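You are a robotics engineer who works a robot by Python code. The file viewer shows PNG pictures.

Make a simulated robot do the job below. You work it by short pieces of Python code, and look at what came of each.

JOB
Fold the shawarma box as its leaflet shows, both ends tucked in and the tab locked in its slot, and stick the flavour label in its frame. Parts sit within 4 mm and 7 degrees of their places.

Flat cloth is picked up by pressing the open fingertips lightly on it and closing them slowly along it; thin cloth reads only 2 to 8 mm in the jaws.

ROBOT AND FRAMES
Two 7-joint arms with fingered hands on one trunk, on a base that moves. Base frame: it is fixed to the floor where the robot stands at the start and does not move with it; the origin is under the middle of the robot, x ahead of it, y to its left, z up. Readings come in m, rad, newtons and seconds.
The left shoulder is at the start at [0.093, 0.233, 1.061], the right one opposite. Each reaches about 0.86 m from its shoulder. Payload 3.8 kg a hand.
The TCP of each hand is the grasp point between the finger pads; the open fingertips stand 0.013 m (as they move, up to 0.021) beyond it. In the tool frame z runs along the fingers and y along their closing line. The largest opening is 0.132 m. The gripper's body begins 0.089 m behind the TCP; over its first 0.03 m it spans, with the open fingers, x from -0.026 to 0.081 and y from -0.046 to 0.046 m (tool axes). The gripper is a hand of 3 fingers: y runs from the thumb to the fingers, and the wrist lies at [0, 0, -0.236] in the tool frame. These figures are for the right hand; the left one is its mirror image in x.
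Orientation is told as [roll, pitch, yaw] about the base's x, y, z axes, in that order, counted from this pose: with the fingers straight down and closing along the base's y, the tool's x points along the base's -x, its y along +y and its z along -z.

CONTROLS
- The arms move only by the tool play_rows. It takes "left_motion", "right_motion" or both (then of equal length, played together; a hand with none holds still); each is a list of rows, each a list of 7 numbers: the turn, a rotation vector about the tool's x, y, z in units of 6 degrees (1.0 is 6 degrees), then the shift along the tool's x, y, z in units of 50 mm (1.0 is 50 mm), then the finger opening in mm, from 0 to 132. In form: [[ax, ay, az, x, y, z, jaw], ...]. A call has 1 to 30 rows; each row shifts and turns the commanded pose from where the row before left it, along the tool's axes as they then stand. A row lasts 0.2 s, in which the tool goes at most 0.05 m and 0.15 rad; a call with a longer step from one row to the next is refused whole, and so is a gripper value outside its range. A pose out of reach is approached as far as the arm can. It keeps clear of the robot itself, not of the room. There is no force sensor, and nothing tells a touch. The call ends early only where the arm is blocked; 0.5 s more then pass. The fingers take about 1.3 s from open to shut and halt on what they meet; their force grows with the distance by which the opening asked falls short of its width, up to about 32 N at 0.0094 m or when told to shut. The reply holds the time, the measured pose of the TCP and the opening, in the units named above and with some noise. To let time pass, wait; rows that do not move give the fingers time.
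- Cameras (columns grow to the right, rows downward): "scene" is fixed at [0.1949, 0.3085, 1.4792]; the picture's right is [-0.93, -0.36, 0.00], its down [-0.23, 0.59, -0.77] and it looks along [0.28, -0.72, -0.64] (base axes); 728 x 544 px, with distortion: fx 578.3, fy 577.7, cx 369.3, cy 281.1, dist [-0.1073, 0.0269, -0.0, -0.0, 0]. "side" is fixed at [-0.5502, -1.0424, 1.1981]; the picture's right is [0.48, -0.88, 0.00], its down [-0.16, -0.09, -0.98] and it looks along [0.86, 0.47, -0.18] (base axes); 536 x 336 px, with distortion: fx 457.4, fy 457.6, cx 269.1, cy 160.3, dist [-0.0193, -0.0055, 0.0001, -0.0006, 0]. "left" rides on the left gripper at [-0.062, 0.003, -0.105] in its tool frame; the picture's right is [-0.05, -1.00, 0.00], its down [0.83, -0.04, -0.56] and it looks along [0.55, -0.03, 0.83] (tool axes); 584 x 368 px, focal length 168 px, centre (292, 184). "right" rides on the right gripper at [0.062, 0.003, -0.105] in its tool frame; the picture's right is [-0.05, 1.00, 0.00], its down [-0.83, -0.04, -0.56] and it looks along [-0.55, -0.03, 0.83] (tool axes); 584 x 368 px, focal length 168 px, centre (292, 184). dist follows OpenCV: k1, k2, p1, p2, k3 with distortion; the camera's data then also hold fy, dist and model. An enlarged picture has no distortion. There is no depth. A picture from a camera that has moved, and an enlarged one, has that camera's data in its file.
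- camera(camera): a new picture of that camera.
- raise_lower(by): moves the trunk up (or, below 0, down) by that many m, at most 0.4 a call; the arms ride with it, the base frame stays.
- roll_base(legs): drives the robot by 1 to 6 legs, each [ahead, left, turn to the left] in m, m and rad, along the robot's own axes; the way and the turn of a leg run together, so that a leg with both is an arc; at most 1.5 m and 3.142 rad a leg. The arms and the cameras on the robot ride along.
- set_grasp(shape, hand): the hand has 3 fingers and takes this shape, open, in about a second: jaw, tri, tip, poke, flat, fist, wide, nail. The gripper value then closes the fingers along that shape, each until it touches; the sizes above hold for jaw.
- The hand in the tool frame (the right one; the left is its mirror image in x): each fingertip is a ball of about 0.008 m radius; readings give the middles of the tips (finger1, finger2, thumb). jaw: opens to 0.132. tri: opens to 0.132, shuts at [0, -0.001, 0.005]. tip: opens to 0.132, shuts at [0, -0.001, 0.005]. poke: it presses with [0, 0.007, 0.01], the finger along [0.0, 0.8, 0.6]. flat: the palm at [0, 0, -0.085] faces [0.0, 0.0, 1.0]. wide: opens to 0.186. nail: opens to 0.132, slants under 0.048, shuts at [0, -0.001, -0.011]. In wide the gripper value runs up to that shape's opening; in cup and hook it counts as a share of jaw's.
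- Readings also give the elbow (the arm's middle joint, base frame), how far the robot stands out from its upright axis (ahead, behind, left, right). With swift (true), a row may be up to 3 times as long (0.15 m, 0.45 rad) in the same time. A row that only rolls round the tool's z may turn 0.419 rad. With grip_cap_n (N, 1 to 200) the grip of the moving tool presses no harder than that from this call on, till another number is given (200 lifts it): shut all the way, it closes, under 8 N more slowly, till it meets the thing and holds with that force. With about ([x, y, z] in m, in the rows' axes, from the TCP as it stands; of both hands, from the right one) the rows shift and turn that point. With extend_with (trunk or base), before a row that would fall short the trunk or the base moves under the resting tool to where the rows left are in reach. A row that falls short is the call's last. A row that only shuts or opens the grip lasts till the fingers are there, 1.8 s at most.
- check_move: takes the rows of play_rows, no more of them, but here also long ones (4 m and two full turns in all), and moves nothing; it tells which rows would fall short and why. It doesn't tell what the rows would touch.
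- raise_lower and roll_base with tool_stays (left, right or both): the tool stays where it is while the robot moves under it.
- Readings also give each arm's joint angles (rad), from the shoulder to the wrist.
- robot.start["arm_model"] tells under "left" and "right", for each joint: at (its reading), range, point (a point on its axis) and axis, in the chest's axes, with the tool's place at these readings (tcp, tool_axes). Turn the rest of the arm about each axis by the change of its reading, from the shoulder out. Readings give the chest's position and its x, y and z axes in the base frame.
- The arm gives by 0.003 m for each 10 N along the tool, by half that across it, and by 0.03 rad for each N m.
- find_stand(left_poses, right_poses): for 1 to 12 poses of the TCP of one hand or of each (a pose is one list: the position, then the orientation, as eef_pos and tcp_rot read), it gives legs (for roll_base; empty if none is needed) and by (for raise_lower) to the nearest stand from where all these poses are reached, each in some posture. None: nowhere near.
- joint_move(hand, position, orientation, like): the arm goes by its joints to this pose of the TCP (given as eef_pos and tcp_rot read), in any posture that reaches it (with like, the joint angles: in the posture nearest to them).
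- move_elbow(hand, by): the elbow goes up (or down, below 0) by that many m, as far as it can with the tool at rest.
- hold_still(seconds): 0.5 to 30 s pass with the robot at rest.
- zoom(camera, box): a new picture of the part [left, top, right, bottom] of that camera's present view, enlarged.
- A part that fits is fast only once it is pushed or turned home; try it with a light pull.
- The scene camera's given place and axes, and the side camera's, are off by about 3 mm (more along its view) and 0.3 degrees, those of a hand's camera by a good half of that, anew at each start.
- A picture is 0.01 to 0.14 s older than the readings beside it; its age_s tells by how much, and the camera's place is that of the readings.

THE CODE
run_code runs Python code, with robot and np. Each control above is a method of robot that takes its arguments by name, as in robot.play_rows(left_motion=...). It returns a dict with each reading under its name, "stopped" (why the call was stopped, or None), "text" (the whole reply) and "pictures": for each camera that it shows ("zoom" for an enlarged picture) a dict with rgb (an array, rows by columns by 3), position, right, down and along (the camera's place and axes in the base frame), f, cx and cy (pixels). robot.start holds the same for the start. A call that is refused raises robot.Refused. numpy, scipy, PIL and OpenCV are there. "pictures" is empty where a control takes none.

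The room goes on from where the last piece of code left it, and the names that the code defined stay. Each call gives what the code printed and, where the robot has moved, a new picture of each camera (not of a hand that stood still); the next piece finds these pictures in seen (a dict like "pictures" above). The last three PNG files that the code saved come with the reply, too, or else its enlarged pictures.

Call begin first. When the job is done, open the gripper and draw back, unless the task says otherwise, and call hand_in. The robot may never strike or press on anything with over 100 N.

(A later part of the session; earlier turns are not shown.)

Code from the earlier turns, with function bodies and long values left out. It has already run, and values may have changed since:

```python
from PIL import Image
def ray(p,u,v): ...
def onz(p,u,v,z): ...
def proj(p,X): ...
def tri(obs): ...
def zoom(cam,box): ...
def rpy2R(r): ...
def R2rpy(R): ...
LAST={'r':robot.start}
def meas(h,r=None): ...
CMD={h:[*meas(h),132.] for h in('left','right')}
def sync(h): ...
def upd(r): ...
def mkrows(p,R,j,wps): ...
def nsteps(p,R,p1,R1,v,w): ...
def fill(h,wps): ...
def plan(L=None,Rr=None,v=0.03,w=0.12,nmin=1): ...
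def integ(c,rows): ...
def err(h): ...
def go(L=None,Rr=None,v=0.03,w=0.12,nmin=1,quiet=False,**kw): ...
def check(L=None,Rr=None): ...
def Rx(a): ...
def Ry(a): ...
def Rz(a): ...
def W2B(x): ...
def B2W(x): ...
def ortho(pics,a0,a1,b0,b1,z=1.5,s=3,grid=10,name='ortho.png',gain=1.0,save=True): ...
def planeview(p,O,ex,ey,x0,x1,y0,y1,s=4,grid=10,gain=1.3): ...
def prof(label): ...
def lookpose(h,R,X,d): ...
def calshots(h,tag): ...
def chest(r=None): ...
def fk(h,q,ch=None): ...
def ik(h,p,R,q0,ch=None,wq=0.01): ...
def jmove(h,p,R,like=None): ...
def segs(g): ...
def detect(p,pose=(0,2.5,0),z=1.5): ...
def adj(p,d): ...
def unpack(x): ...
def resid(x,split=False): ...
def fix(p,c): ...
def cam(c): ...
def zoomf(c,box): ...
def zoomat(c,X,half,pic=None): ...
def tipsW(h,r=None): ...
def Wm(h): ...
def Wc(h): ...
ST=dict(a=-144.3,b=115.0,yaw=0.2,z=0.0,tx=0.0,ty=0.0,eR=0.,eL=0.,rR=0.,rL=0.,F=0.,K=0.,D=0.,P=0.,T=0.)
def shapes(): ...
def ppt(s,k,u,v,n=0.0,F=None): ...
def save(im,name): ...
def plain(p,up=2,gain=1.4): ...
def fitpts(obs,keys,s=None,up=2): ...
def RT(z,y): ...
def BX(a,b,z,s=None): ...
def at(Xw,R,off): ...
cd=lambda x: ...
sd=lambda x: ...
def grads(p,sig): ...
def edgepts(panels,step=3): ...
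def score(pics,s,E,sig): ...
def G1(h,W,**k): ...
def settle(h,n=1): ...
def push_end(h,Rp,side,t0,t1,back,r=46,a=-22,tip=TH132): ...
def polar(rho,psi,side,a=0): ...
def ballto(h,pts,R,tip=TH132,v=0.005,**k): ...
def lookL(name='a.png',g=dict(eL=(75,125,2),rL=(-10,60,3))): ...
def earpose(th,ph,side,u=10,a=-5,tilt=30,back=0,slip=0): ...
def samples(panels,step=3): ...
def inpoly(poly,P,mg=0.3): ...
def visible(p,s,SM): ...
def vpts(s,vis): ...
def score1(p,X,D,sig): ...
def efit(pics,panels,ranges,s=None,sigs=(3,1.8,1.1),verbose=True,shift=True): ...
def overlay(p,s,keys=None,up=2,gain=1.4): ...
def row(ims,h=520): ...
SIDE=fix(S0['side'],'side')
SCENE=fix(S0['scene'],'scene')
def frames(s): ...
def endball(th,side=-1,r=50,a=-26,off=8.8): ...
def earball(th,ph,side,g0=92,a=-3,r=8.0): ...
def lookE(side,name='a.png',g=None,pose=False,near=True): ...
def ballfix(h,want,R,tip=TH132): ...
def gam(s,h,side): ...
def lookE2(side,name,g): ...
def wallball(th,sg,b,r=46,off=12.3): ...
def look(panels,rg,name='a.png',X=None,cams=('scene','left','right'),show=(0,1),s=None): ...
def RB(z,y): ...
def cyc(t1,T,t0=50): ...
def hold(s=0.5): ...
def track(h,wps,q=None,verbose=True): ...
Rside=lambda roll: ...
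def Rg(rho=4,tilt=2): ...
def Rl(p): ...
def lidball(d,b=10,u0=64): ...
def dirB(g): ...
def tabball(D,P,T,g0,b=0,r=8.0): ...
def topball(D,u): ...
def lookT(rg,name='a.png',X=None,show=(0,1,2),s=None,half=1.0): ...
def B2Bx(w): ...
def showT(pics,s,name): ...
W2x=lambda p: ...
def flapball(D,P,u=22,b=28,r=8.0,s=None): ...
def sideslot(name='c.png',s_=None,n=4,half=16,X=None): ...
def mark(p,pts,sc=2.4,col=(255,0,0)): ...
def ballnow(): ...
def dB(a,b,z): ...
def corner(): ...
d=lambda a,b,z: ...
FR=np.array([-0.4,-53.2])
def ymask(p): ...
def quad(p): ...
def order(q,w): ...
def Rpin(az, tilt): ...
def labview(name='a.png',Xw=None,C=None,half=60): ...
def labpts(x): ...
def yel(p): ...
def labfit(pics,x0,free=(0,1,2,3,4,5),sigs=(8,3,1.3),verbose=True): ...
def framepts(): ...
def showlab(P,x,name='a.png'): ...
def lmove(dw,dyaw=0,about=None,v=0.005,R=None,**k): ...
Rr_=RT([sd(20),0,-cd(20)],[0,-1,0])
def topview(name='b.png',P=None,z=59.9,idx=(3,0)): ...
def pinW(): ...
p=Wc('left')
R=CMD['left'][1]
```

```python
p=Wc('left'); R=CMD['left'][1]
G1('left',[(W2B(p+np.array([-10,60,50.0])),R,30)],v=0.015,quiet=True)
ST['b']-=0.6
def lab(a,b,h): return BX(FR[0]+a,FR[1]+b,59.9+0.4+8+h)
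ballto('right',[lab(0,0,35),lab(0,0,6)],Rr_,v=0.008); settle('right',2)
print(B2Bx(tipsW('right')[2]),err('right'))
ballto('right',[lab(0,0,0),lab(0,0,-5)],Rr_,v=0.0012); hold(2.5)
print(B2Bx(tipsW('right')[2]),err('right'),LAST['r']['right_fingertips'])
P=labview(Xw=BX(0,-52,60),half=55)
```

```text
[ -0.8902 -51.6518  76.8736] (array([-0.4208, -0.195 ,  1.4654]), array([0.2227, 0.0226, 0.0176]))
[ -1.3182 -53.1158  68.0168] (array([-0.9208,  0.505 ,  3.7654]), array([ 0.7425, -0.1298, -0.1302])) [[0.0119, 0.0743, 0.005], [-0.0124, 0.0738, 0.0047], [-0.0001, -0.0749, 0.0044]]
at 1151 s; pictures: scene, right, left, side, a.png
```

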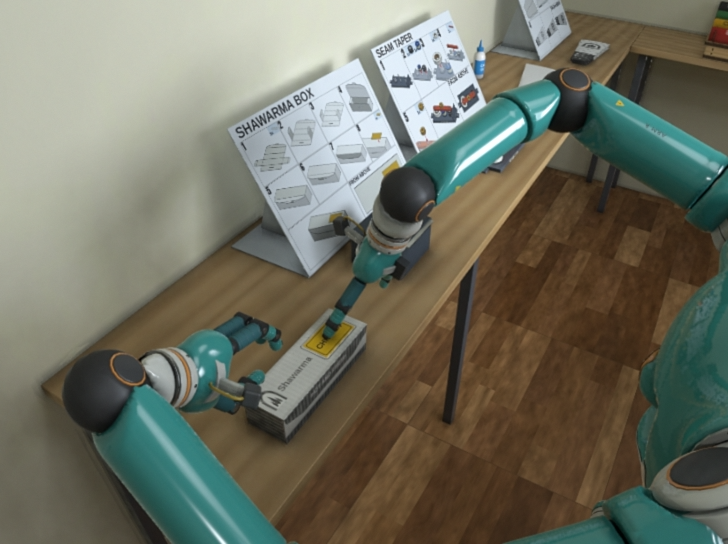

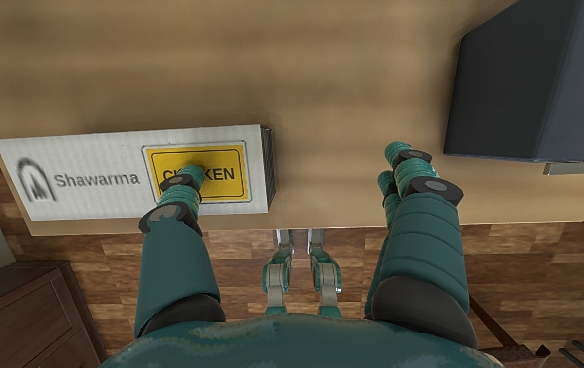

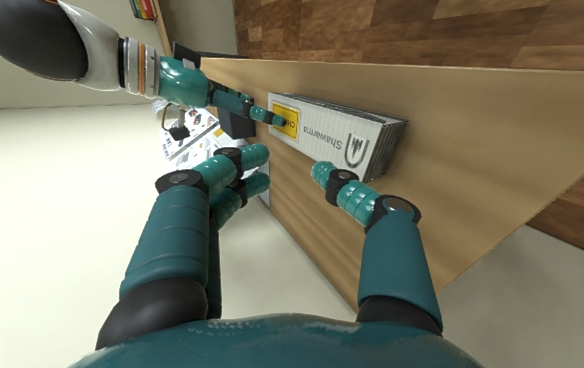

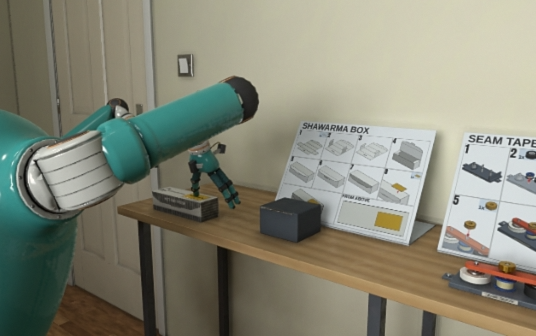

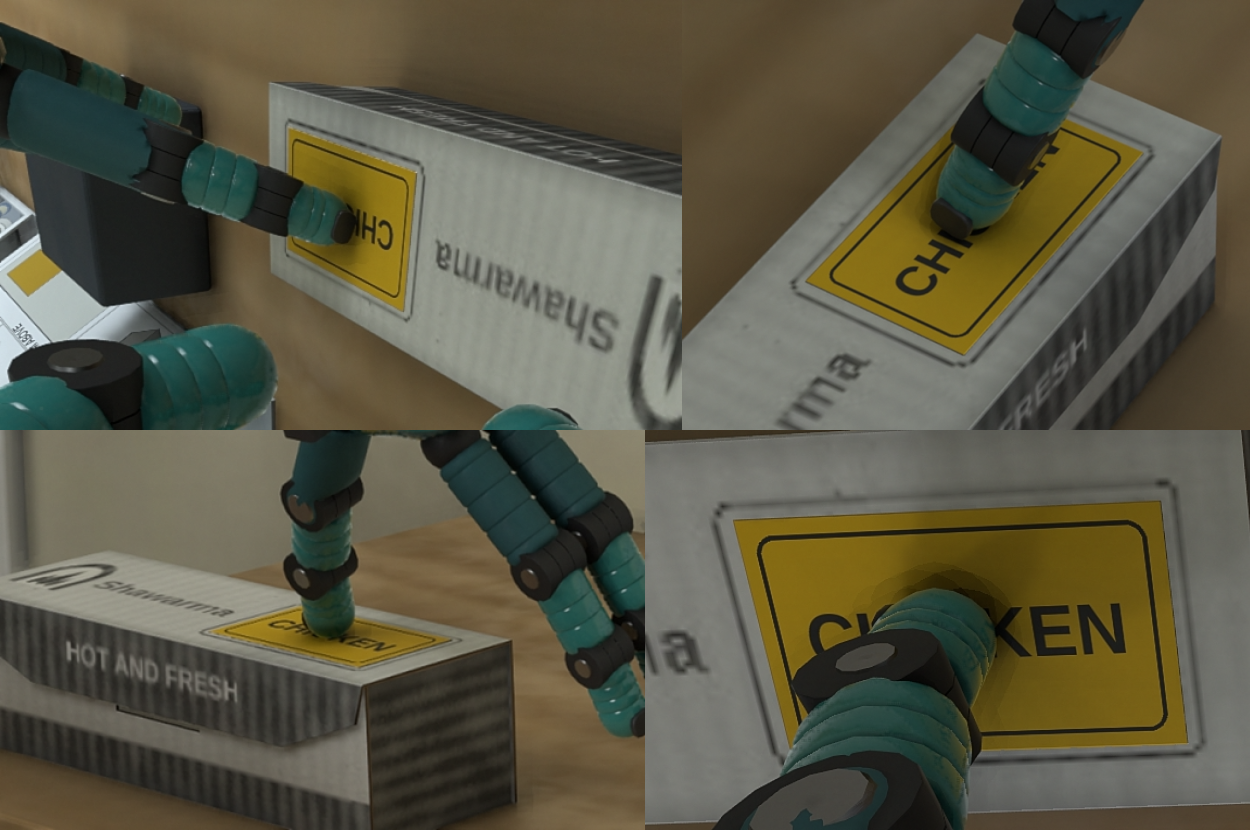

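```python
ballto('right',[lab(0,0,-8.5)],Rr_,v=0.0012); hold(3)
print('mid',B2Bx(tipsW('right')[2]).round(1),err('right'))
zz=[zoomat('side',W2B(BX(0,-40,45)),42,SIDE)['rgb']]
ballto('right',[lab(0,0,6)],Rr_,v=0.003)
for a,b in ((11,26),(-11,26),(-11,-26),(11,-26)):
    ballto('right',[lab(a,b,6)],Rr_,v=0.008); hold(0.5)
    ballto('right',[lab(a,b,0),lab(a,b,-6.5)],Rr_,v=0.0015); hold(2)
    print((a,b),B2Bx(tipsW('right')[2]).round(1),err('right'))
    ballto('right',[lab(a,b,6)],Rr_,v=0.003)
ballto('right',[lab(-25,-45,40)],Rr_,v=0.01); hold(1)
P=labview(Xw=BX(0,-45,55),half=62)
topview(idx=(3,1))
```

```text
mid [  0.1 -52.5  69.3] (array([-0.1208,  1.505 ,  6.8654]), array([ 1.3041, -0.3493, -0.0851]))
(11, 26) [ 10.4 -27.5  68.4] (array([-0.3222, -0.6199,  4.4654]), array([ 0.8588, -0.0929, -0.1487]))
(-11, 26) [ -8.7 -27.5  67.2] (array([ 1.151 , -0.3977,  4.7654]), array([ 0.8911, -0.2152, -0.1282]))
(-11, -26) [-10.5 -79.9  66.2] (array([ 0.8805, -0.5702,  3.3654]), array([ 0.8059, -0.0822,  0.0036]))
(11, -26) [ 12.6 -79.3  67.5] (array([ 1.5073, -0.5923,  5.0654]), array([ 0.9751, -0.0562, -0.1673]))
at 1188 s; pictures: scene, right, side, a.png, t.png, b.png
```

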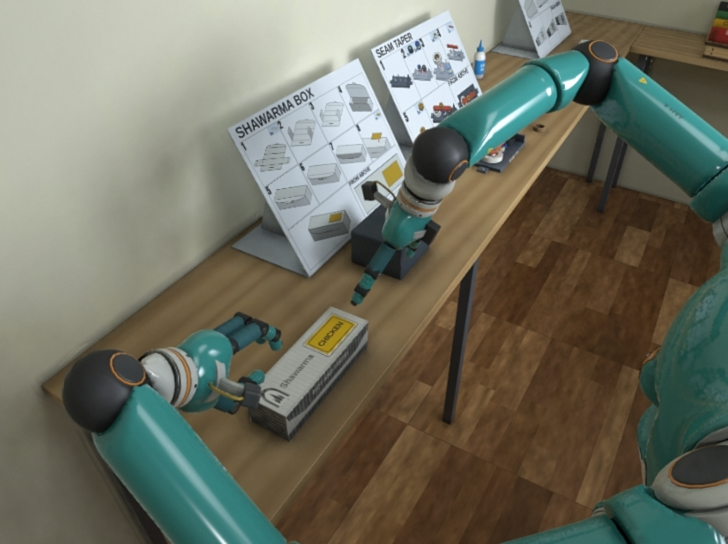

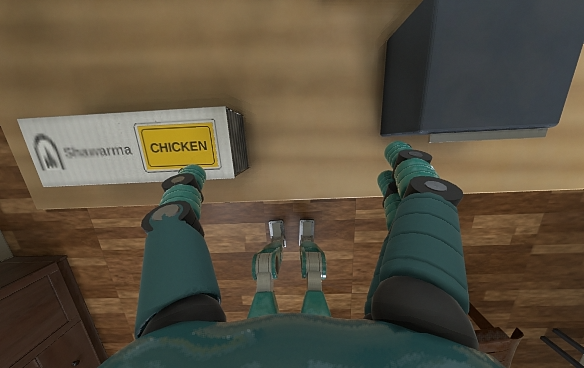

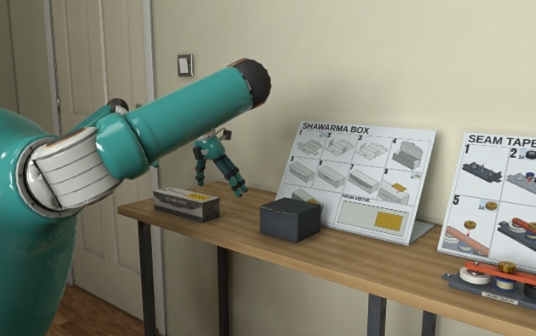

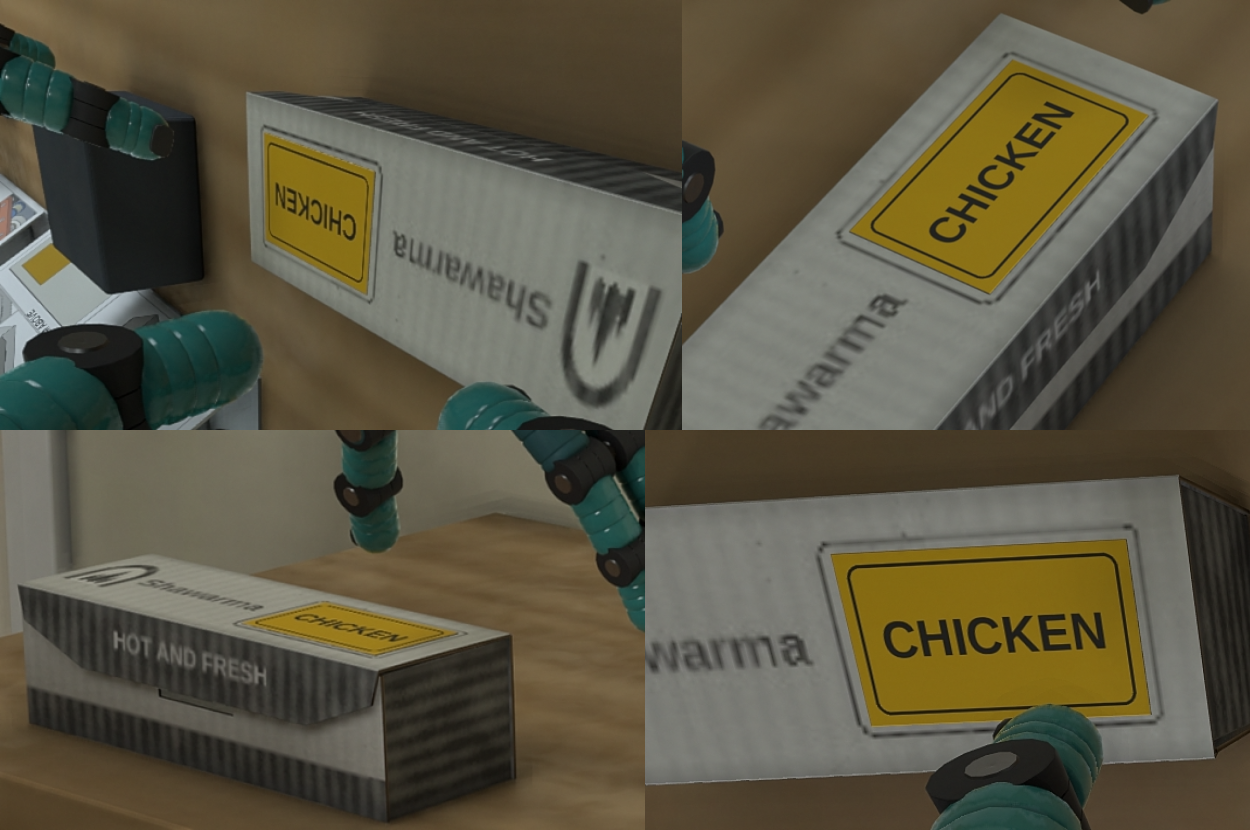

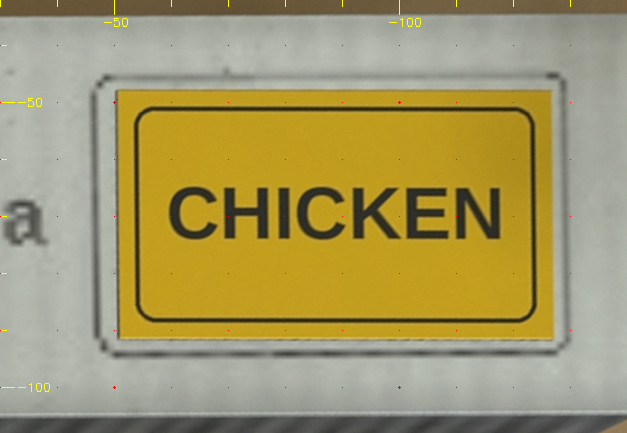

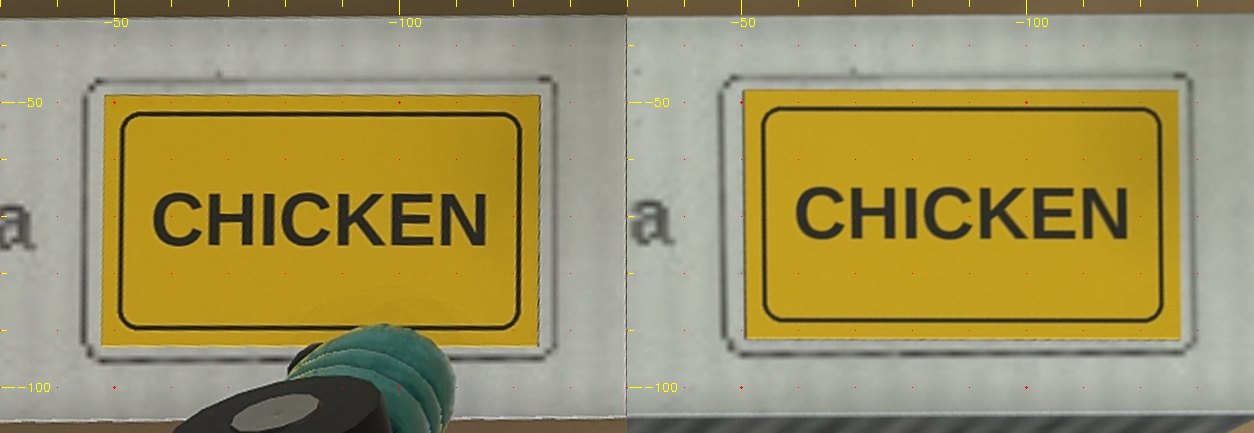

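```python
ST['b']-=5.0
Rh=Rpin(-90,62)
W=[(W2B(BX(0,55,110)),Rh,0),(W2B(BX(0,50,80)),Rh)]
track('left',W); G1('left',W,v=0.008,w=0.08,quiet=True); settle('left')
print(np.round([B2Bx(t) for t in tipsW('left')],1))
G1('left',[(W2B(BX(0,50,67.5)),Rh)],v=0.0015); hold(0.5)
print(np.round([B2Bx(t) for t in tipsW('left')],1))
ballto('right',[lab(0,-4,25),lab(0,-4,6)],Rr_,v=0.008); hold(0.5)
ballto('right',[lab(0,-4,0),lab(0,-4,-4)],Rr_,v=0.0015); hold(0.5)
print(B2Bx(tipsW('right')[2]).round(1),err('right'))
A_=zoomat('right',W2B(BX(0,-53,60)),75)
ballto('right',[lab(0,1,-4)],Rr_,v=0.0008); hold(0.5)
print(B2Bx(tipsW('right')[2]).round(1),err('right'))
B_=zoomat('right',W2B(BX(0,-53,60)),75)
ims=[]
for p in (A_,B_):
    ortho([p],-108,-32,-145,-35,z=59.5,s=5.7,name='t.png',gain=1.4); ims.append(np.array(Image.open('t.png')))
save(np.hstack(ims),'a.png')
```

```text
[ 1.53  0.9  -0.35  1.37  1.53 -1.83 -0.87] 0.0 elbow [-309.  240.  176.] wrist [-70. 131. 319.]
[ 1.47  0.89 -0.37  1.39  1.5  -1.78 -0.89] 0.0 elbow [-314.  240.  159.] wrist [-70. 126. 289.]
[[-11.   43.9  78.4]
 [ 13.   42.7  80.2]
 [  1.4  51.2  75.6]]
left t 1195.0 pos [ 0.4908 -0.1513  0.8727] err mm [ 0.7 -0.4  5.2] deg [ 0.1 -0.4 -0.3] w 0.0003
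[[-11.   44.   69.6]
 [ 13.   42.8  71.4]
 [  1.3  50.2  69.2]]
[ -0.2 -58.6  68.8] (array([ 0.2343, -0.7304,  3.7654]), array([ 0.3616, -0.1187, -0.038 ]))
[ -0.3 -53.5  68.6] (array([ 0.0757, -0.6561,  3.4654]), array([ 0.4878, -0.025 , -0.0565]))
at 1203 s; pictures: scene, right, left, side, t.png, a.png
```

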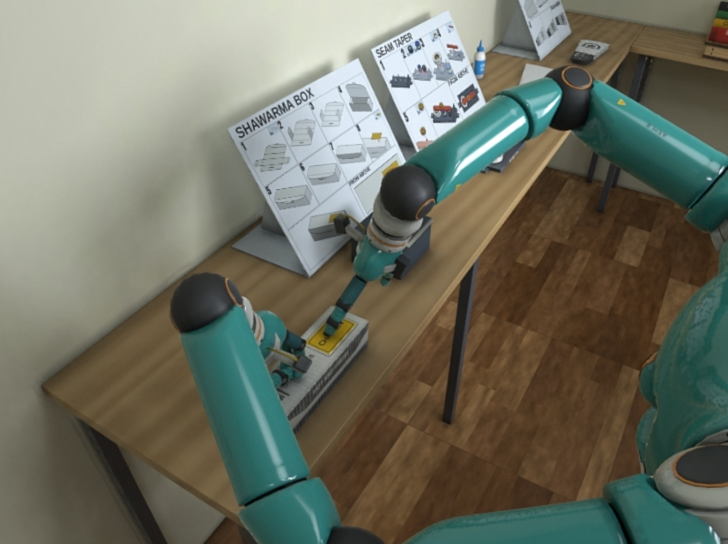

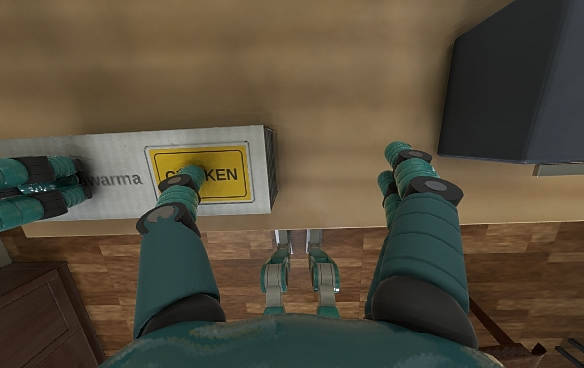

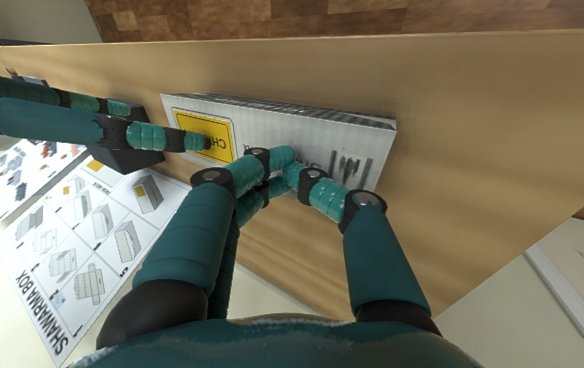

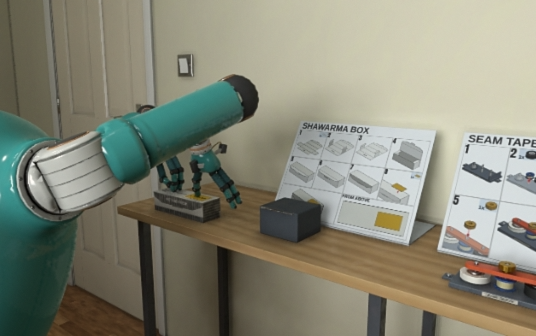

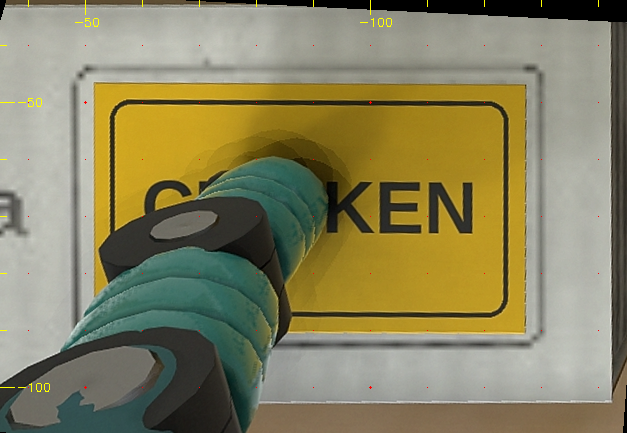

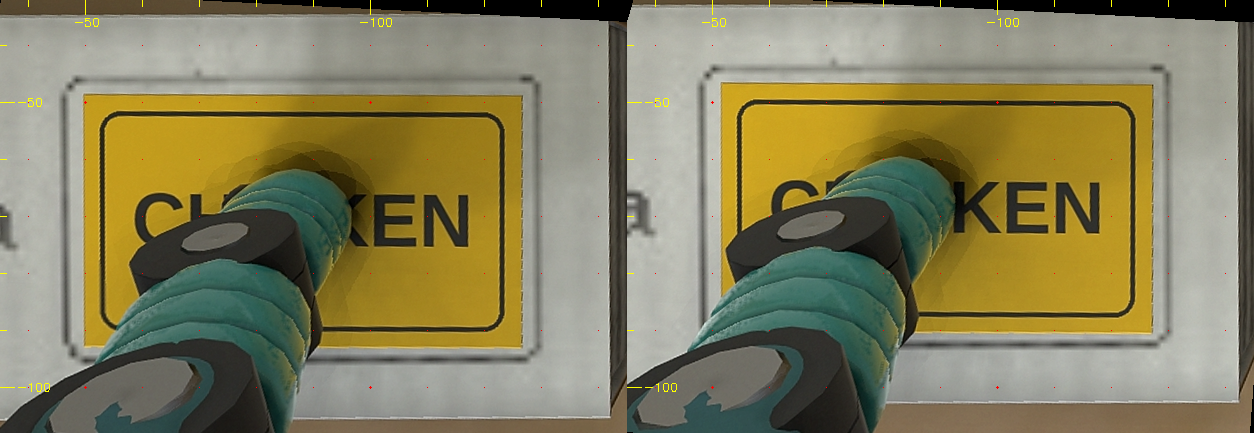

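```python
ballto('right',[lab(0,1,8),lab(-25,-50,40)],Rr_,v=0.004)
p=Wc('left'); G1('left',[(W2B(p+np.array([0,0,20.])),Rh)],v=0.003,quiet=True)
W=[(W2B(BX(0,90,125)),Rpin(-90,50),60),(W2B(BX(-10,175,125)),Rpin(-90,36),100)]
G1('left',W,v=0.012,w=0.08,quiet=True)
G1('right',[(W2B(np.array([-125,-215,125.])),Rr_)],v=0.01,quiet=True); hold(20)
pics=[cam('left'),zoomat('scene',W2B(BX(0,0,35)),105,SCENE),cam('right'),zoomat('side',W2B(BX(0,0,35)),48,SIDE)]
pics[0]=zoomat('left',W2B(BX(0,60,35)),130); pics[2]=zoomat('right',W2B(BX(0,-40,35)),110)
PA=['D','P','F','eL','eR','K','slot']
s=efit(pics,PA,{k:None for k in ('a','b','yaw','D','K','P','F','eL','eR')},s=dict(ST,D=90,K=90,P=90,F=89,eL=90,eR=90))
br=lambda im: np.clip(im*1.35,0,255).astype(np.uint8)
save(np.vstack([row([br(p['rgb']) for p in pics[:2]],440)[:,:1280],row([br(p['rgb']) for p in pics[2:]],404)[:,:1280]]),'a.png')
ims=[overlay(p,s,PA) for p in pics]; save(np.vstack([row(ims[:2],440)[:,:1280],row(ims[2:],404)[:,:1280]]),'b.png')
```

```text
{'a': -68.2, 'b': -37.2, 'yaw': 0.1, 'D': 90.7, 'K': 89.4, 'P': 88.7, 'F': 88.4, 'eL': 92.2, 'eR': 91.2} score 2139.1 cam shifts [[0.9, -0.1, -0.8], [0.8, -0.1, -2.7]]
at 1236 s; pictures: scene, right, left, side, a.png, b.png
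```

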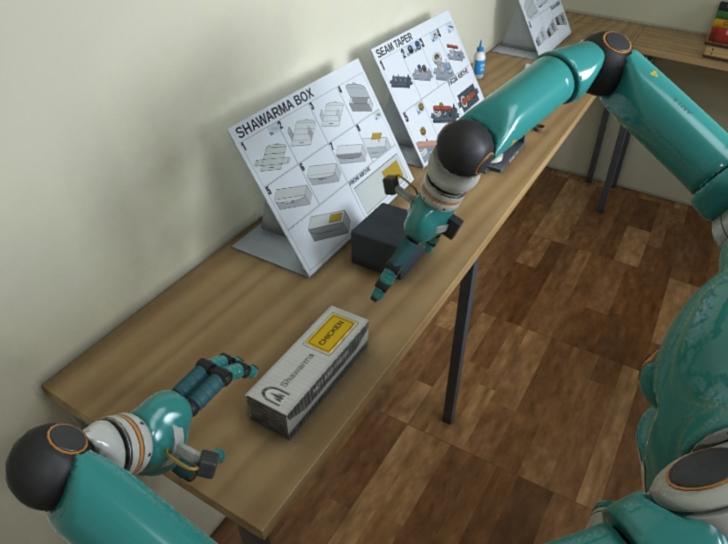

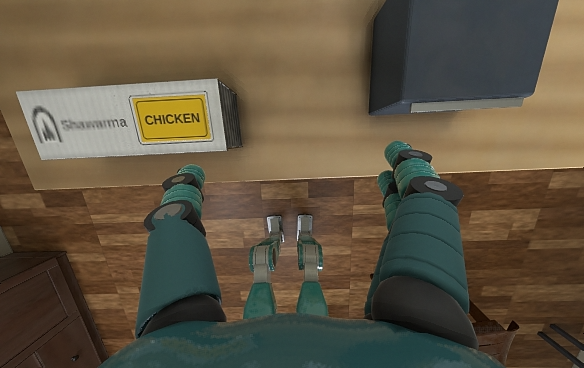

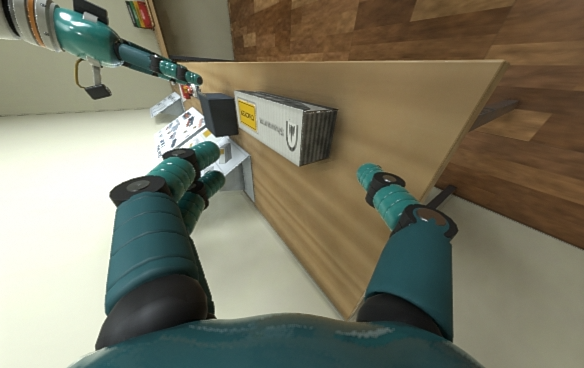

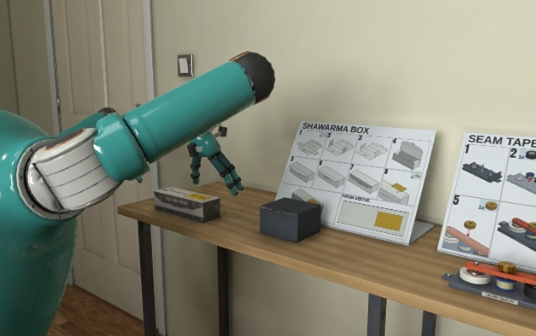

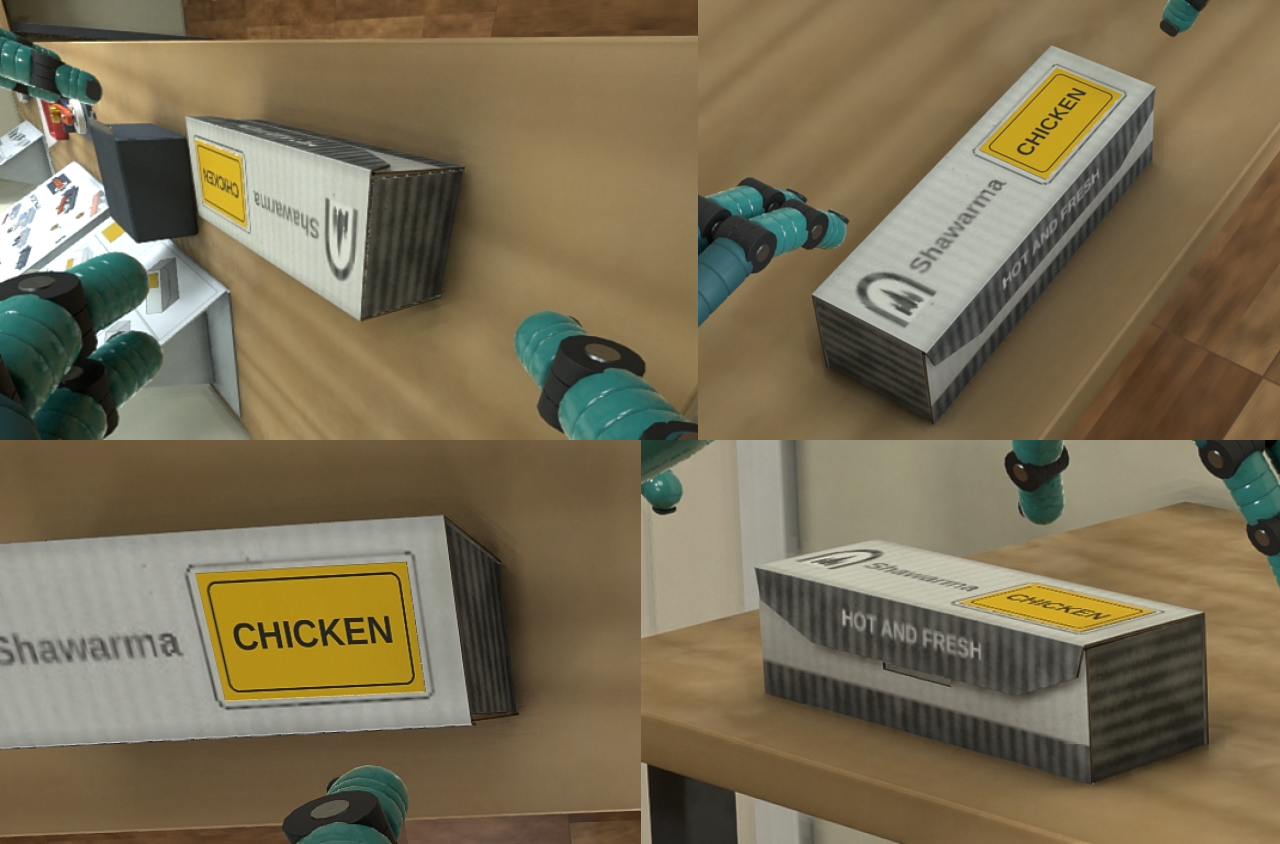

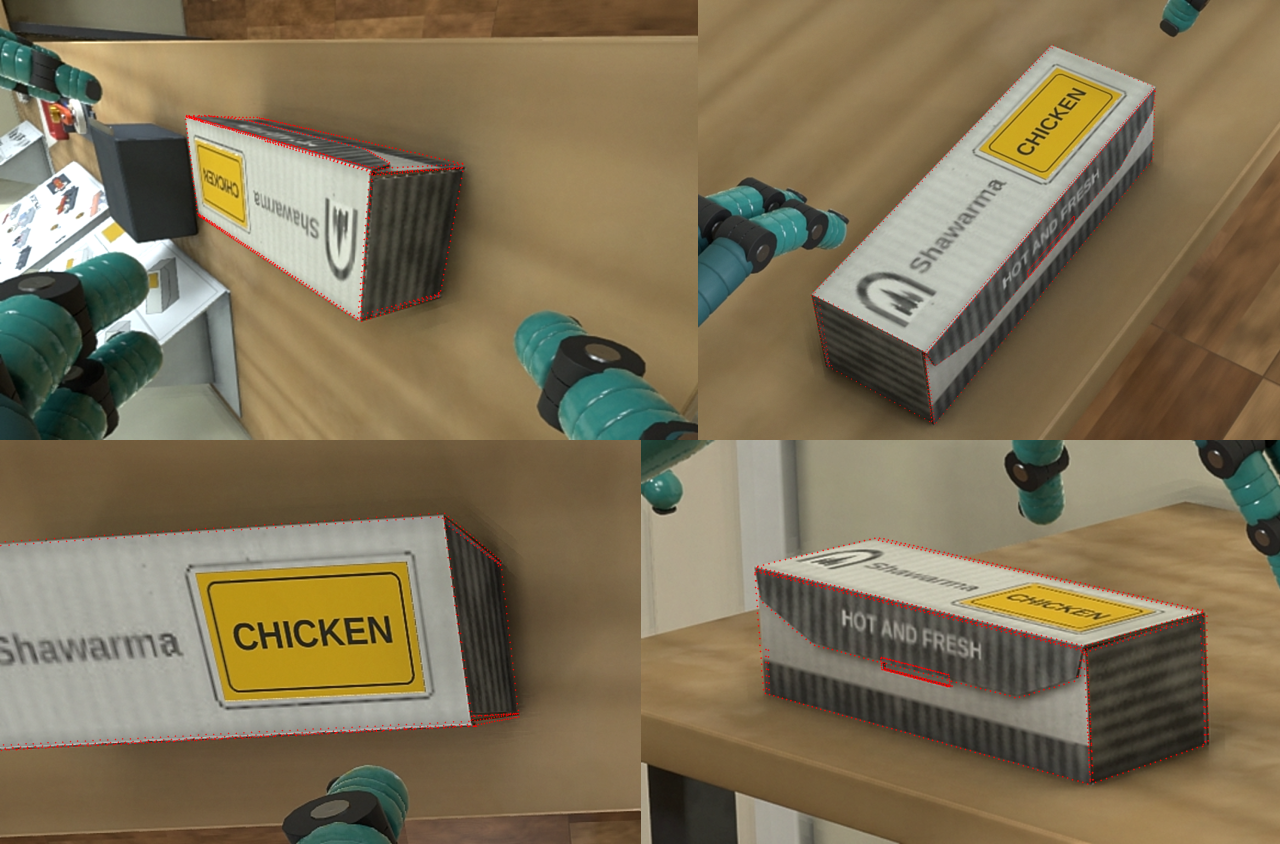

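```python
G1('left',[(W2B(Wc('left')+np.array([-40,0,60.])),None,132)],v=0.015,quiet=True,grip_cap_n=200)
G1('right',[(W2B(Wc('right')+np.array([-20,-10,70.])),None,132)],v=0.015,quiet=True,grip_cap_n=200)
r=upd(robot.roll_base(legs=[[-0.10,0.12,0]])); hold(25); sync('left'); sync('right')
print(Wm('left').round(),Wm('right').round(),LAST['r']['left_gripper_width'],LAST['r']['right_gripper_width'])
ST.update(s)
pics=[zoomat('scene',W2B(BX(0,0,35)),100,SCENE),zoomat('side',W2B(BX(0,0,35)),48,SIDE)]
s=efit(pics,PA,{k:None for k in ('a','b','yaw','D','K','P','F')},s=dict(ST))
save(row([br(p['rgb']) for p in pics],430),'a.png')
d0=np.abs(cam('scene')['rgb'].astype(int)-SCENE['rgb'].astype(int)).sum(2)
save(row([SCENE['rgb'],np.dstack([np.clip(d0,0,255).astype(np.uint8)]*3)],470),'b.png')
```

```text
[-219.  263.  186.] [-243. -105.  197.] 0.132 0.132
{'a': -68.4, 'b': -37.1, 'yaw': 0.2, 'D': 90.8, 'K': 89.2, 'P': 89.2, 'F': 89.2} score 1092.2 cam shifts []
at 1266 s; pictures: scene, right, left, side, a.png, b.png
```

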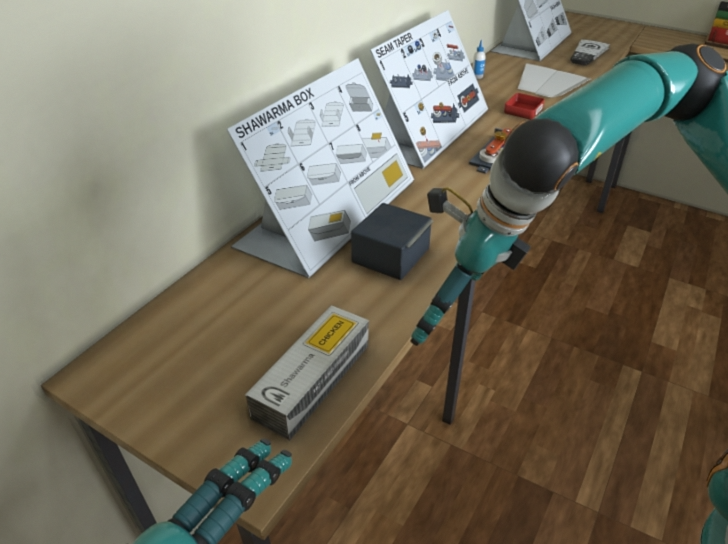

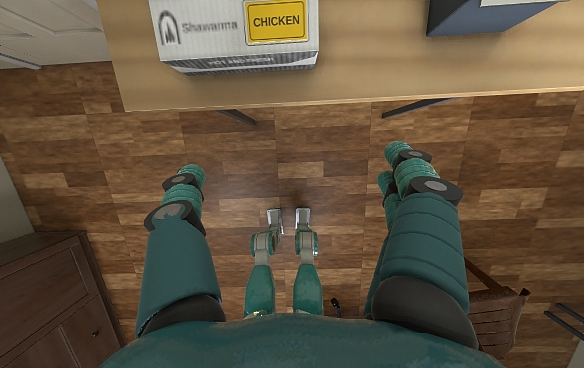

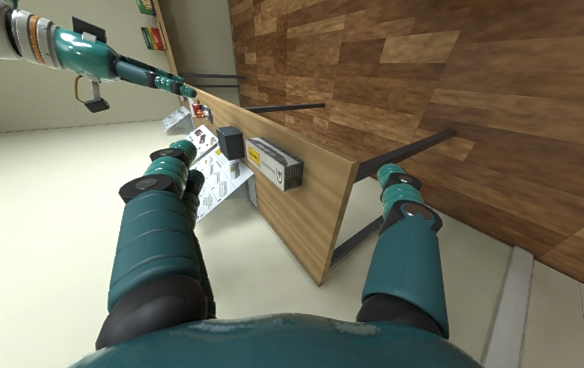

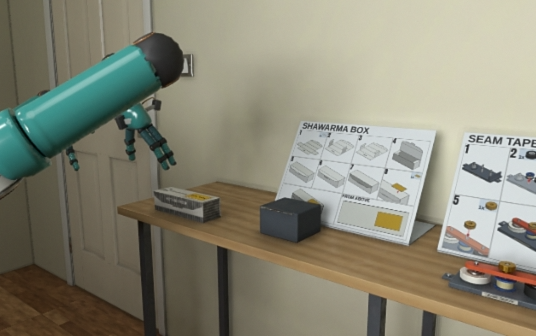

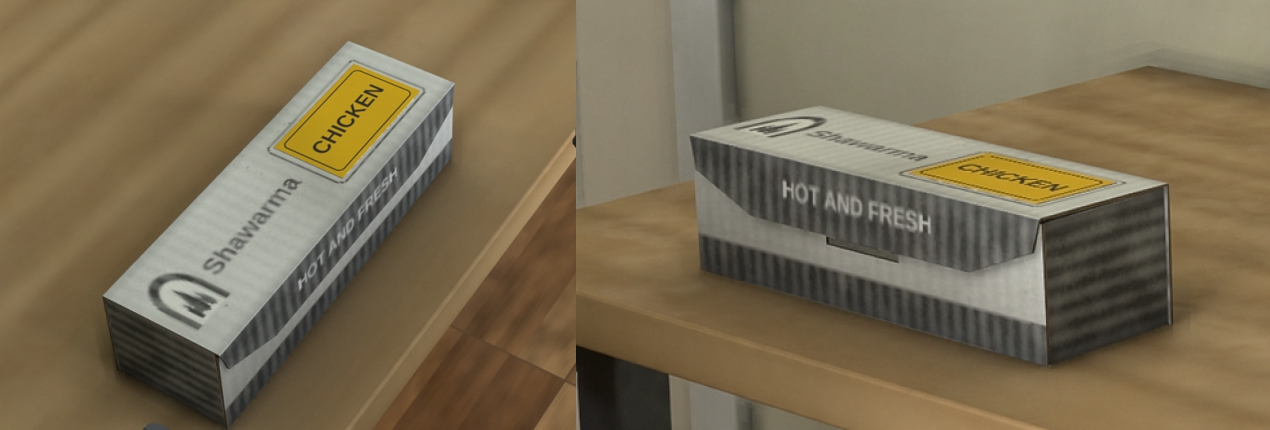

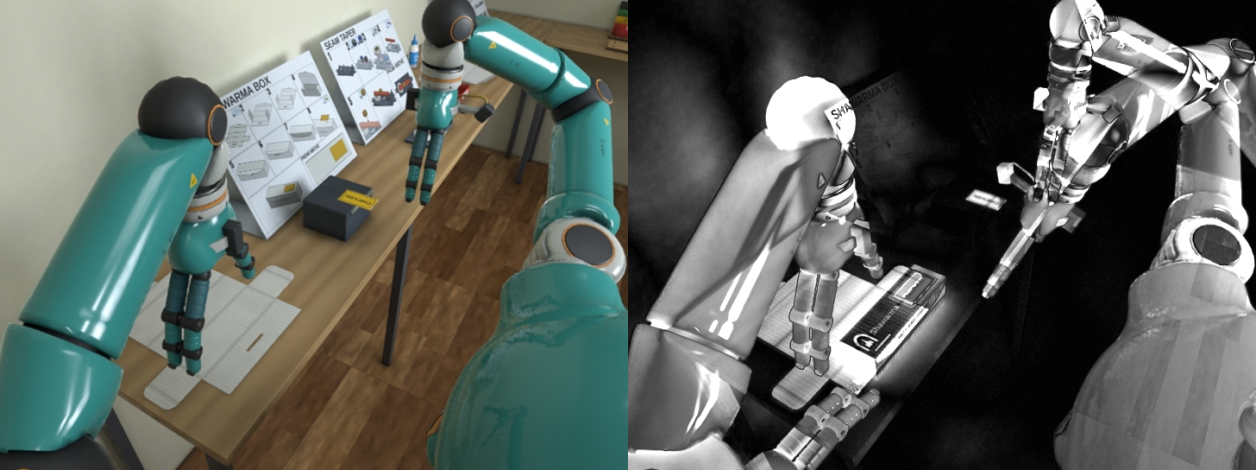

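Request:
hand_in()

```text
Handed in.
```

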